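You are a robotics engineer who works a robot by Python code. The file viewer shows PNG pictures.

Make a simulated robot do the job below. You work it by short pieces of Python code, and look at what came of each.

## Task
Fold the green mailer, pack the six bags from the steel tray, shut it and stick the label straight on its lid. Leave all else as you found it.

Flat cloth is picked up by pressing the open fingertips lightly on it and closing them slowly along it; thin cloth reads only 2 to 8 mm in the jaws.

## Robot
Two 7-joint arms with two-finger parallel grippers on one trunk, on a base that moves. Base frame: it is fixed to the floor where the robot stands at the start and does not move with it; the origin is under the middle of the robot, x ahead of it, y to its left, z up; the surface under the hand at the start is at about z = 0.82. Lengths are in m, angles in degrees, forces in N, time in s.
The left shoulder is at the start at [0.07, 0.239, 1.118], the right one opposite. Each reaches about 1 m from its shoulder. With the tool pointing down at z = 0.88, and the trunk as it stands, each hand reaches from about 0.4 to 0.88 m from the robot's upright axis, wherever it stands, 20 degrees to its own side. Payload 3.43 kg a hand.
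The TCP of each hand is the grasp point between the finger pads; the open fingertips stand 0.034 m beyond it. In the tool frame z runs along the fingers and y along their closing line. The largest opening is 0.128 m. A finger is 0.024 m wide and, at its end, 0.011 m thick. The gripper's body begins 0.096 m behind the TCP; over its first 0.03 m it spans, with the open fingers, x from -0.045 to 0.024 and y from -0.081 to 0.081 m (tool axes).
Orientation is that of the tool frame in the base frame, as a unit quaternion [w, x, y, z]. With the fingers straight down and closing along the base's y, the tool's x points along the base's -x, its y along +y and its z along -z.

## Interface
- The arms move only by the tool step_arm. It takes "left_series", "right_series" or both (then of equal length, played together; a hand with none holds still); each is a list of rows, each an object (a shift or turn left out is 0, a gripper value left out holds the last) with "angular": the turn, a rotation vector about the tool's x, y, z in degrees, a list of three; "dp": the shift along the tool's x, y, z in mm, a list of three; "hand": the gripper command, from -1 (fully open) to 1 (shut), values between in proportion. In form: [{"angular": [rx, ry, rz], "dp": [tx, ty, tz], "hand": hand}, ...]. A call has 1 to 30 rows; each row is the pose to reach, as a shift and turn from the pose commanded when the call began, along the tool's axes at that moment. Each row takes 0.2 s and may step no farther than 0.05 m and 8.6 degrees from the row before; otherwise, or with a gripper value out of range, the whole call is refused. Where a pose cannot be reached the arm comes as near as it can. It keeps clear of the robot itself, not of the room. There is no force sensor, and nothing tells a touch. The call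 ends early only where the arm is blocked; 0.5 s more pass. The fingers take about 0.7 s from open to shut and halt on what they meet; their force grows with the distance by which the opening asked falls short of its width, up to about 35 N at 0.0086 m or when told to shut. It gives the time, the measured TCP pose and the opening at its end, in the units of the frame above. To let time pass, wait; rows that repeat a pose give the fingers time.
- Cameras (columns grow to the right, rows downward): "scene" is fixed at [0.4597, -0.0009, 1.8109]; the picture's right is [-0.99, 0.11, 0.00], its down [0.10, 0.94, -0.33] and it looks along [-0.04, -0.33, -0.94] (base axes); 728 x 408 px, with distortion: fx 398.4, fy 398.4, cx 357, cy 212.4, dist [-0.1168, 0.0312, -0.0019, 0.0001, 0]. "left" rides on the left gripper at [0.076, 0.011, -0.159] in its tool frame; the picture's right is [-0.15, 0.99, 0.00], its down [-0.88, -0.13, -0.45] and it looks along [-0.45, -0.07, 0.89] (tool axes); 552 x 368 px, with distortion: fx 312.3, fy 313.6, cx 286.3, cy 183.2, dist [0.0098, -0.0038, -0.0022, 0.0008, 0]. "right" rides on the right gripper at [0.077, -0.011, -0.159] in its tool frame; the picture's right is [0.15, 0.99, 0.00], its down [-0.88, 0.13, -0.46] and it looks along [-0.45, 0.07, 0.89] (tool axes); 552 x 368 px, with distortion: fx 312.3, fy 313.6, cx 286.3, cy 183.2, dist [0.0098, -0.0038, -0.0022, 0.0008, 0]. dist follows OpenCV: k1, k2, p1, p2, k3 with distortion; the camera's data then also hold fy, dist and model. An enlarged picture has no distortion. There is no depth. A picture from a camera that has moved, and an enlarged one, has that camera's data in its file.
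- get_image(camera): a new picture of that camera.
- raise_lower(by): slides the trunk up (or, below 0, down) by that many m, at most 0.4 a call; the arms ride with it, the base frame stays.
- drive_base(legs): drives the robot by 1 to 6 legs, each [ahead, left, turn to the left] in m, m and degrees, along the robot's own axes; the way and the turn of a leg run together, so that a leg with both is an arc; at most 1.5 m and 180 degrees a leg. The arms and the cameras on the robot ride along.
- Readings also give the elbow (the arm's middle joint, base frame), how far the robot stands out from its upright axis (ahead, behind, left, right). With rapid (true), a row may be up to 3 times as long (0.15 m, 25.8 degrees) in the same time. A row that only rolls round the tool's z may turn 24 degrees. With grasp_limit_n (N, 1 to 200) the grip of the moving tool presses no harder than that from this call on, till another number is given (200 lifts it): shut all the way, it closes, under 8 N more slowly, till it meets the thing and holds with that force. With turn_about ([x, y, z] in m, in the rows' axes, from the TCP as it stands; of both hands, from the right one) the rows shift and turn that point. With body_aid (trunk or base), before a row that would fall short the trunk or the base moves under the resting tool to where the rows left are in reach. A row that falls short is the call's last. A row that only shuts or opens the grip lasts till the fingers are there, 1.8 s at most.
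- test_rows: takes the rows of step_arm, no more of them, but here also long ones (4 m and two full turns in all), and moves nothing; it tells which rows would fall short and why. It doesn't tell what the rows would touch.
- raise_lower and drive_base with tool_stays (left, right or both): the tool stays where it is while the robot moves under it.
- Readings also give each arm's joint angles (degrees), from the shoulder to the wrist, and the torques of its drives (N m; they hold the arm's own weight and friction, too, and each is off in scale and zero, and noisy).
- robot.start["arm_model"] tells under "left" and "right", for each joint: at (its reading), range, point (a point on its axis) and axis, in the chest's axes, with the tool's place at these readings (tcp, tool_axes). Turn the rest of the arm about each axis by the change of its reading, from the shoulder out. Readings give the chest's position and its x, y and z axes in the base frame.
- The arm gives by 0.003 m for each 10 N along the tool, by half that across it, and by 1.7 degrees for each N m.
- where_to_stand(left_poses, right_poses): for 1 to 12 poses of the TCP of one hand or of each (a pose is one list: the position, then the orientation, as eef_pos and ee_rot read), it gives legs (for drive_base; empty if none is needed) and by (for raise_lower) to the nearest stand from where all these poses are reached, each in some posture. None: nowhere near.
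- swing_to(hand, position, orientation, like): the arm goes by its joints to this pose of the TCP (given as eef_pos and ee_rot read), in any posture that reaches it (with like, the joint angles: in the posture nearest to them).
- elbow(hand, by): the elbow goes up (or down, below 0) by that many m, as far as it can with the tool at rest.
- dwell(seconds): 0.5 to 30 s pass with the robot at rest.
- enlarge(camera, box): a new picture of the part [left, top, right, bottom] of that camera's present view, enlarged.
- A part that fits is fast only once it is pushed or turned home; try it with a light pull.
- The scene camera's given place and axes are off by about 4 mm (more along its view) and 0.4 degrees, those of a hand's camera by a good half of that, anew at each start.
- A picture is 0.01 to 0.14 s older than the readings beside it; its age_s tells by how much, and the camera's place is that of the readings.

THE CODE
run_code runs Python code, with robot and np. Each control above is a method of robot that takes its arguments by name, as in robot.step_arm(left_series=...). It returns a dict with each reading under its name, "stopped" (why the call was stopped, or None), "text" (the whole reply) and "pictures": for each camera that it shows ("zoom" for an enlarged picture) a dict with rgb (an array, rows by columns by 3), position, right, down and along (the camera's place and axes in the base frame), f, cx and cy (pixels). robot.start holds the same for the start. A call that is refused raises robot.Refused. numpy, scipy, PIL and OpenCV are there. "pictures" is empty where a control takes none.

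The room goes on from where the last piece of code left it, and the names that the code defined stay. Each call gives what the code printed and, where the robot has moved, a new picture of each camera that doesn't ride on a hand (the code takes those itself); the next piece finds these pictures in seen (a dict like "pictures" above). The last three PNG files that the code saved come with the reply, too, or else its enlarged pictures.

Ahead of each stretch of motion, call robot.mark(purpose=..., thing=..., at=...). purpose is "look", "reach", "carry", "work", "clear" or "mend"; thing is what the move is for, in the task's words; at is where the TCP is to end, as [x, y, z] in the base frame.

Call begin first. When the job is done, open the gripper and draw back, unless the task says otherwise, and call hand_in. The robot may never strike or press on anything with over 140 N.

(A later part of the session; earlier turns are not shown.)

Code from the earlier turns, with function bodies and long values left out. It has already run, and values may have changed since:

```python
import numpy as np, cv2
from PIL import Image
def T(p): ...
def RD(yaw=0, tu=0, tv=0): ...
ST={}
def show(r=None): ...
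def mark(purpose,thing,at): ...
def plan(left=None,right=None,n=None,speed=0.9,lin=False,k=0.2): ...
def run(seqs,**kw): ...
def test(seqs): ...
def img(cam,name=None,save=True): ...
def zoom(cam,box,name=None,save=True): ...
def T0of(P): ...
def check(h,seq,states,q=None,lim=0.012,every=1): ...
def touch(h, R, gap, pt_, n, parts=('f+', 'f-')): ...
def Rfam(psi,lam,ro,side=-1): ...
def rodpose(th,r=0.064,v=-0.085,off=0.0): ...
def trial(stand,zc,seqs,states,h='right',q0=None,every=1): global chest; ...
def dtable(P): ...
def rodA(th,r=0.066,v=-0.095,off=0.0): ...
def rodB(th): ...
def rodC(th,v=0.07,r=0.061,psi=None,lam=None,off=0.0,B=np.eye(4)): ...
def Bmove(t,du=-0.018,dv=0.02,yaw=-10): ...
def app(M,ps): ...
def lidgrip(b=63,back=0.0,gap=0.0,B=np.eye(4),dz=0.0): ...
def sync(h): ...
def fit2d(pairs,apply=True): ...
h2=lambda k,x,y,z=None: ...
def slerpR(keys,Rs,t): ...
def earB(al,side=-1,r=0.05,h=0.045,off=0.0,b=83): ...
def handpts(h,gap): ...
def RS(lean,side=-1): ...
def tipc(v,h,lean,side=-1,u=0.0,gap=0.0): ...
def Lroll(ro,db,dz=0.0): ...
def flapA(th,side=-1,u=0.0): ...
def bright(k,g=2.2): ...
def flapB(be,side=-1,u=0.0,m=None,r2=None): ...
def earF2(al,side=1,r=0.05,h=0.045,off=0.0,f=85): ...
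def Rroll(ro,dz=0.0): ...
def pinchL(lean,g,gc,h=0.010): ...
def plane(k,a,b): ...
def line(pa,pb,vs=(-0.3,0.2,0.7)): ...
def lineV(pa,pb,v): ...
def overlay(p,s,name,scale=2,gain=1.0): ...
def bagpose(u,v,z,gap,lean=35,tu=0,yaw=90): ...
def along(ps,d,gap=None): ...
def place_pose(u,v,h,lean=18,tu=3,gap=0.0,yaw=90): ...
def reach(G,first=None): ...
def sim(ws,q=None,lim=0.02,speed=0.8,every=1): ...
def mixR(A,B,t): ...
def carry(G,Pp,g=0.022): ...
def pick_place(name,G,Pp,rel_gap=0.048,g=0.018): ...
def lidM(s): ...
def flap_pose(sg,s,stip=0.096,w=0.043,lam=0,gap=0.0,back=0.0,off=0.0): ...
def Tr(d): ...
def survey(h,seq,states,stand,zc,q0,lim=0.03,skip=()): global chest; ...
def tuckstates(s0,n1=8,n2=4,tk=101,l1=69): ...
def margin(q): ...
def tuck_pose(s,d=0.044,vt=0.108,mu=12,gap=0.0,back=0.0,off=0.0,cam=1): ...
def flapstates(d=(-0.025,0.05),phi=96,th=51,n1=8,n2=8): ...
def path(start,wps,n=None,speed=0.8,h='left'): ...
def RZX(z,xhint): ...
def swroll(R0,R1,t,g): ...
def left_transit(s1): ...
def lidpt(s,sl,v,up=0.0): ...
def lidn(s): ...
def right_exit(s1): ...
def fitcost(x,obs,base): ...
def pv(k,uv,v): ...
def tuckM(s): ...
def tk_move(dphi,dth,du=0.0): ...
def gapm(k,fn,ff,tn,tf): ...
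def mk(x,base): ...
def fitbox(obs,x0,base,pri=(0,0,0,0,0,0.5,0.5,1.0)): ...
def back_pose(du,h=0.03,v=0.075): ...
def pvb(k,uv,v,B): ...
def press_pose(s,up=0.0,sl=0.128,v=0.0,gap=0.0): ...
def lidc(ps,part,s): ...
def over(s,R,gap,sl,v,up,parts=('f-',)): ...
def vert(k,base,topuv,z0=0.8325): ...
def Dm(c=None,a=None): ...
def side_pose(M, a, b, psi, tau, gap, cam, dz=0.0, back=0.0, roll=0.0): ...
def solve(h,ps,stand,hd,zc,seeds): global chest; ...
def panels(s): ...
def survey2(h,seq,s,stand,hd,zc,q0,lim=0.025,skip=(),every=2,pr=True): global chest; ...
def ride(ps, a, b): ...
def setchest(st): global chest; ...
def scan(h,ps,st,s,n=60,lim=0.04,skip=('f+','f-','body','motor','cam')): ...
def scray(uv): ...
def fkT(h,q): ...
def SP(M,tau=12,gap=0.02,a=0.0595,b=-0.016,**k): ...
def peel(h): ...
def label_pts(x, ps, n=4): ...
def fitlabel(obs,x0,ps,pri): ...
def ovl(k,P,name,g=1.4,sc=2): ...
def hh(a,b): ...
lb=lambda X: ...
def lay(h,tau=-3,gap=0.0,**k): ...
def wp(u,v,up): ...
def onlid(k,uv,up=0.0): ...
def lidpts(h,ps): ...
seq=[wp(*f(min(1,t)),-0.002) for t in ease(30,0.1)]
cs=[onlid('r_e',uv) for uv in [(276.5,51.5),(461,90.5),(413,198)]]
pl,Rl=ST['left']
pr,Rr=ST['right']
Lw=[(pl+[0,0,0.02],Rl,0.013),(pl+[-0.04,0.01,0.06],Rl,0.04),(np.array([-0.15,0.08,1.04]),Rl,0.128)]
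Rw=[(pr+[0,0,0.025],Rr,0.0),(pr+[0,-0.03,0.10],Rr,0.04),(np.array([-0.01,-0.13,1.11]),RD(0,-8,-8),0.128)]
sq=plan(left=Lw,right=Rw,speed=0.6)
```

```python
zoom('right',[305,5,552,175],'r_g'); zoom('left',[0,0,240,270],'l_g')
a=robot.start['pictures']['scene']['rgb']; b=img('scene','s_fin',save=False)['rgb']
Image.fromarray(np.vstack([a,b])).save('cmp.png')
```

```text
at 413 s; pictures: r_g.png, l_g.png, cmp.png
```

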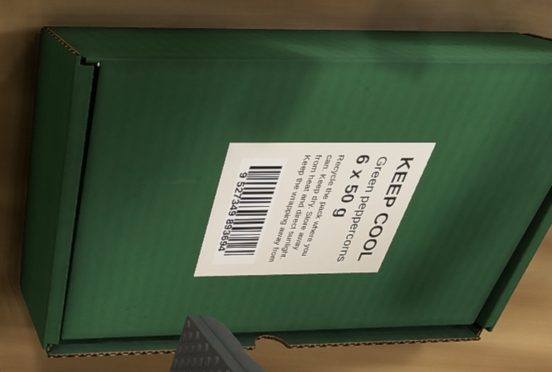

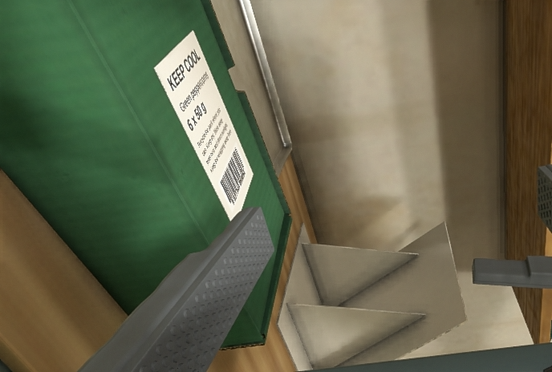

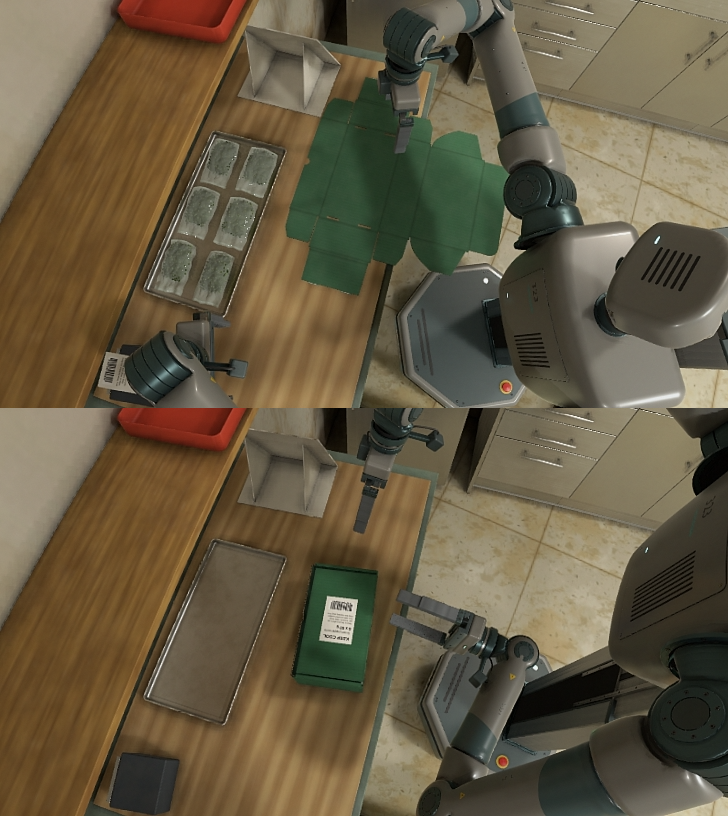

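```python
def ang(a,b): d=b-a; return np.degrees(np.arctan2(d[0],d[1]))
L=[onlid('r_g',uv) for uv in [(230,142),(436,142.5),(376,271.5),(193,276)]]
E=[onlid('r_g',uv) for uv in [(99,64),(62,338),(472,324)]]
print('right cam: label long',ang(L[0],L[1]),ang(L[3],L[2]),'short',ang(L[0],L[3])-90,ang(L[1],L[2])-90,'| lid front',ang(E[1],E[2]),'side',ang(E[0],E[1])-90)
print('size',np.linalg.norm(L[1]-L[0]),np.linalg.norm(L[3]-L[0]),'centre',np.mean(L,0),'lid centre',(E[0]+E[2])/2)
L=[onlid('s_f',uv) for uv in [(429,117.5),(410,242.5),(320.5,231.5),(343,107.5)]]
E=[onlid('s_f',uv) for uv in [(482,47),(440,349),(255,324),(310,28)]]
print('scene: label long',ang(L[0],L[1]),ang(L[3],L[2]),'short',ang(L[0],L[3])-90,ang(L[1],L[2])-90,'| lid',ang(E[0],E[1]),ang(E[3],E[2]),ang(E[0],E[3])-90,ang(E[1],E[2])-90)
print('centre',np.mean(L,0),np.mean(E,0))
```

```text
right cam: label long 3.3275906195842238 3.091061226998101 short 3.6154221905192543 4.158550226911316 | lid front 3.101740528323048 side 2.5873690919792836
size 0.11356277265833672 0.07579677659956764 centre [ 0.0033 -0.0177] lid centre [ 0.0054 -0.0133]
scene: label long 3.177742891918851 3.2408973316017984 short 2.8239675795628614 2.7619291179155567 | lid 3.227961928785251 2.6644669223125663 2.7488507098719595 3.105010757098981
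centre [ 0.0055 -0.0177] [ 0.0077 -0.0118]
at 413 s; pictures: none, as the robot has not moved
```

Request:
hand_in()

```text
Handed in.
```

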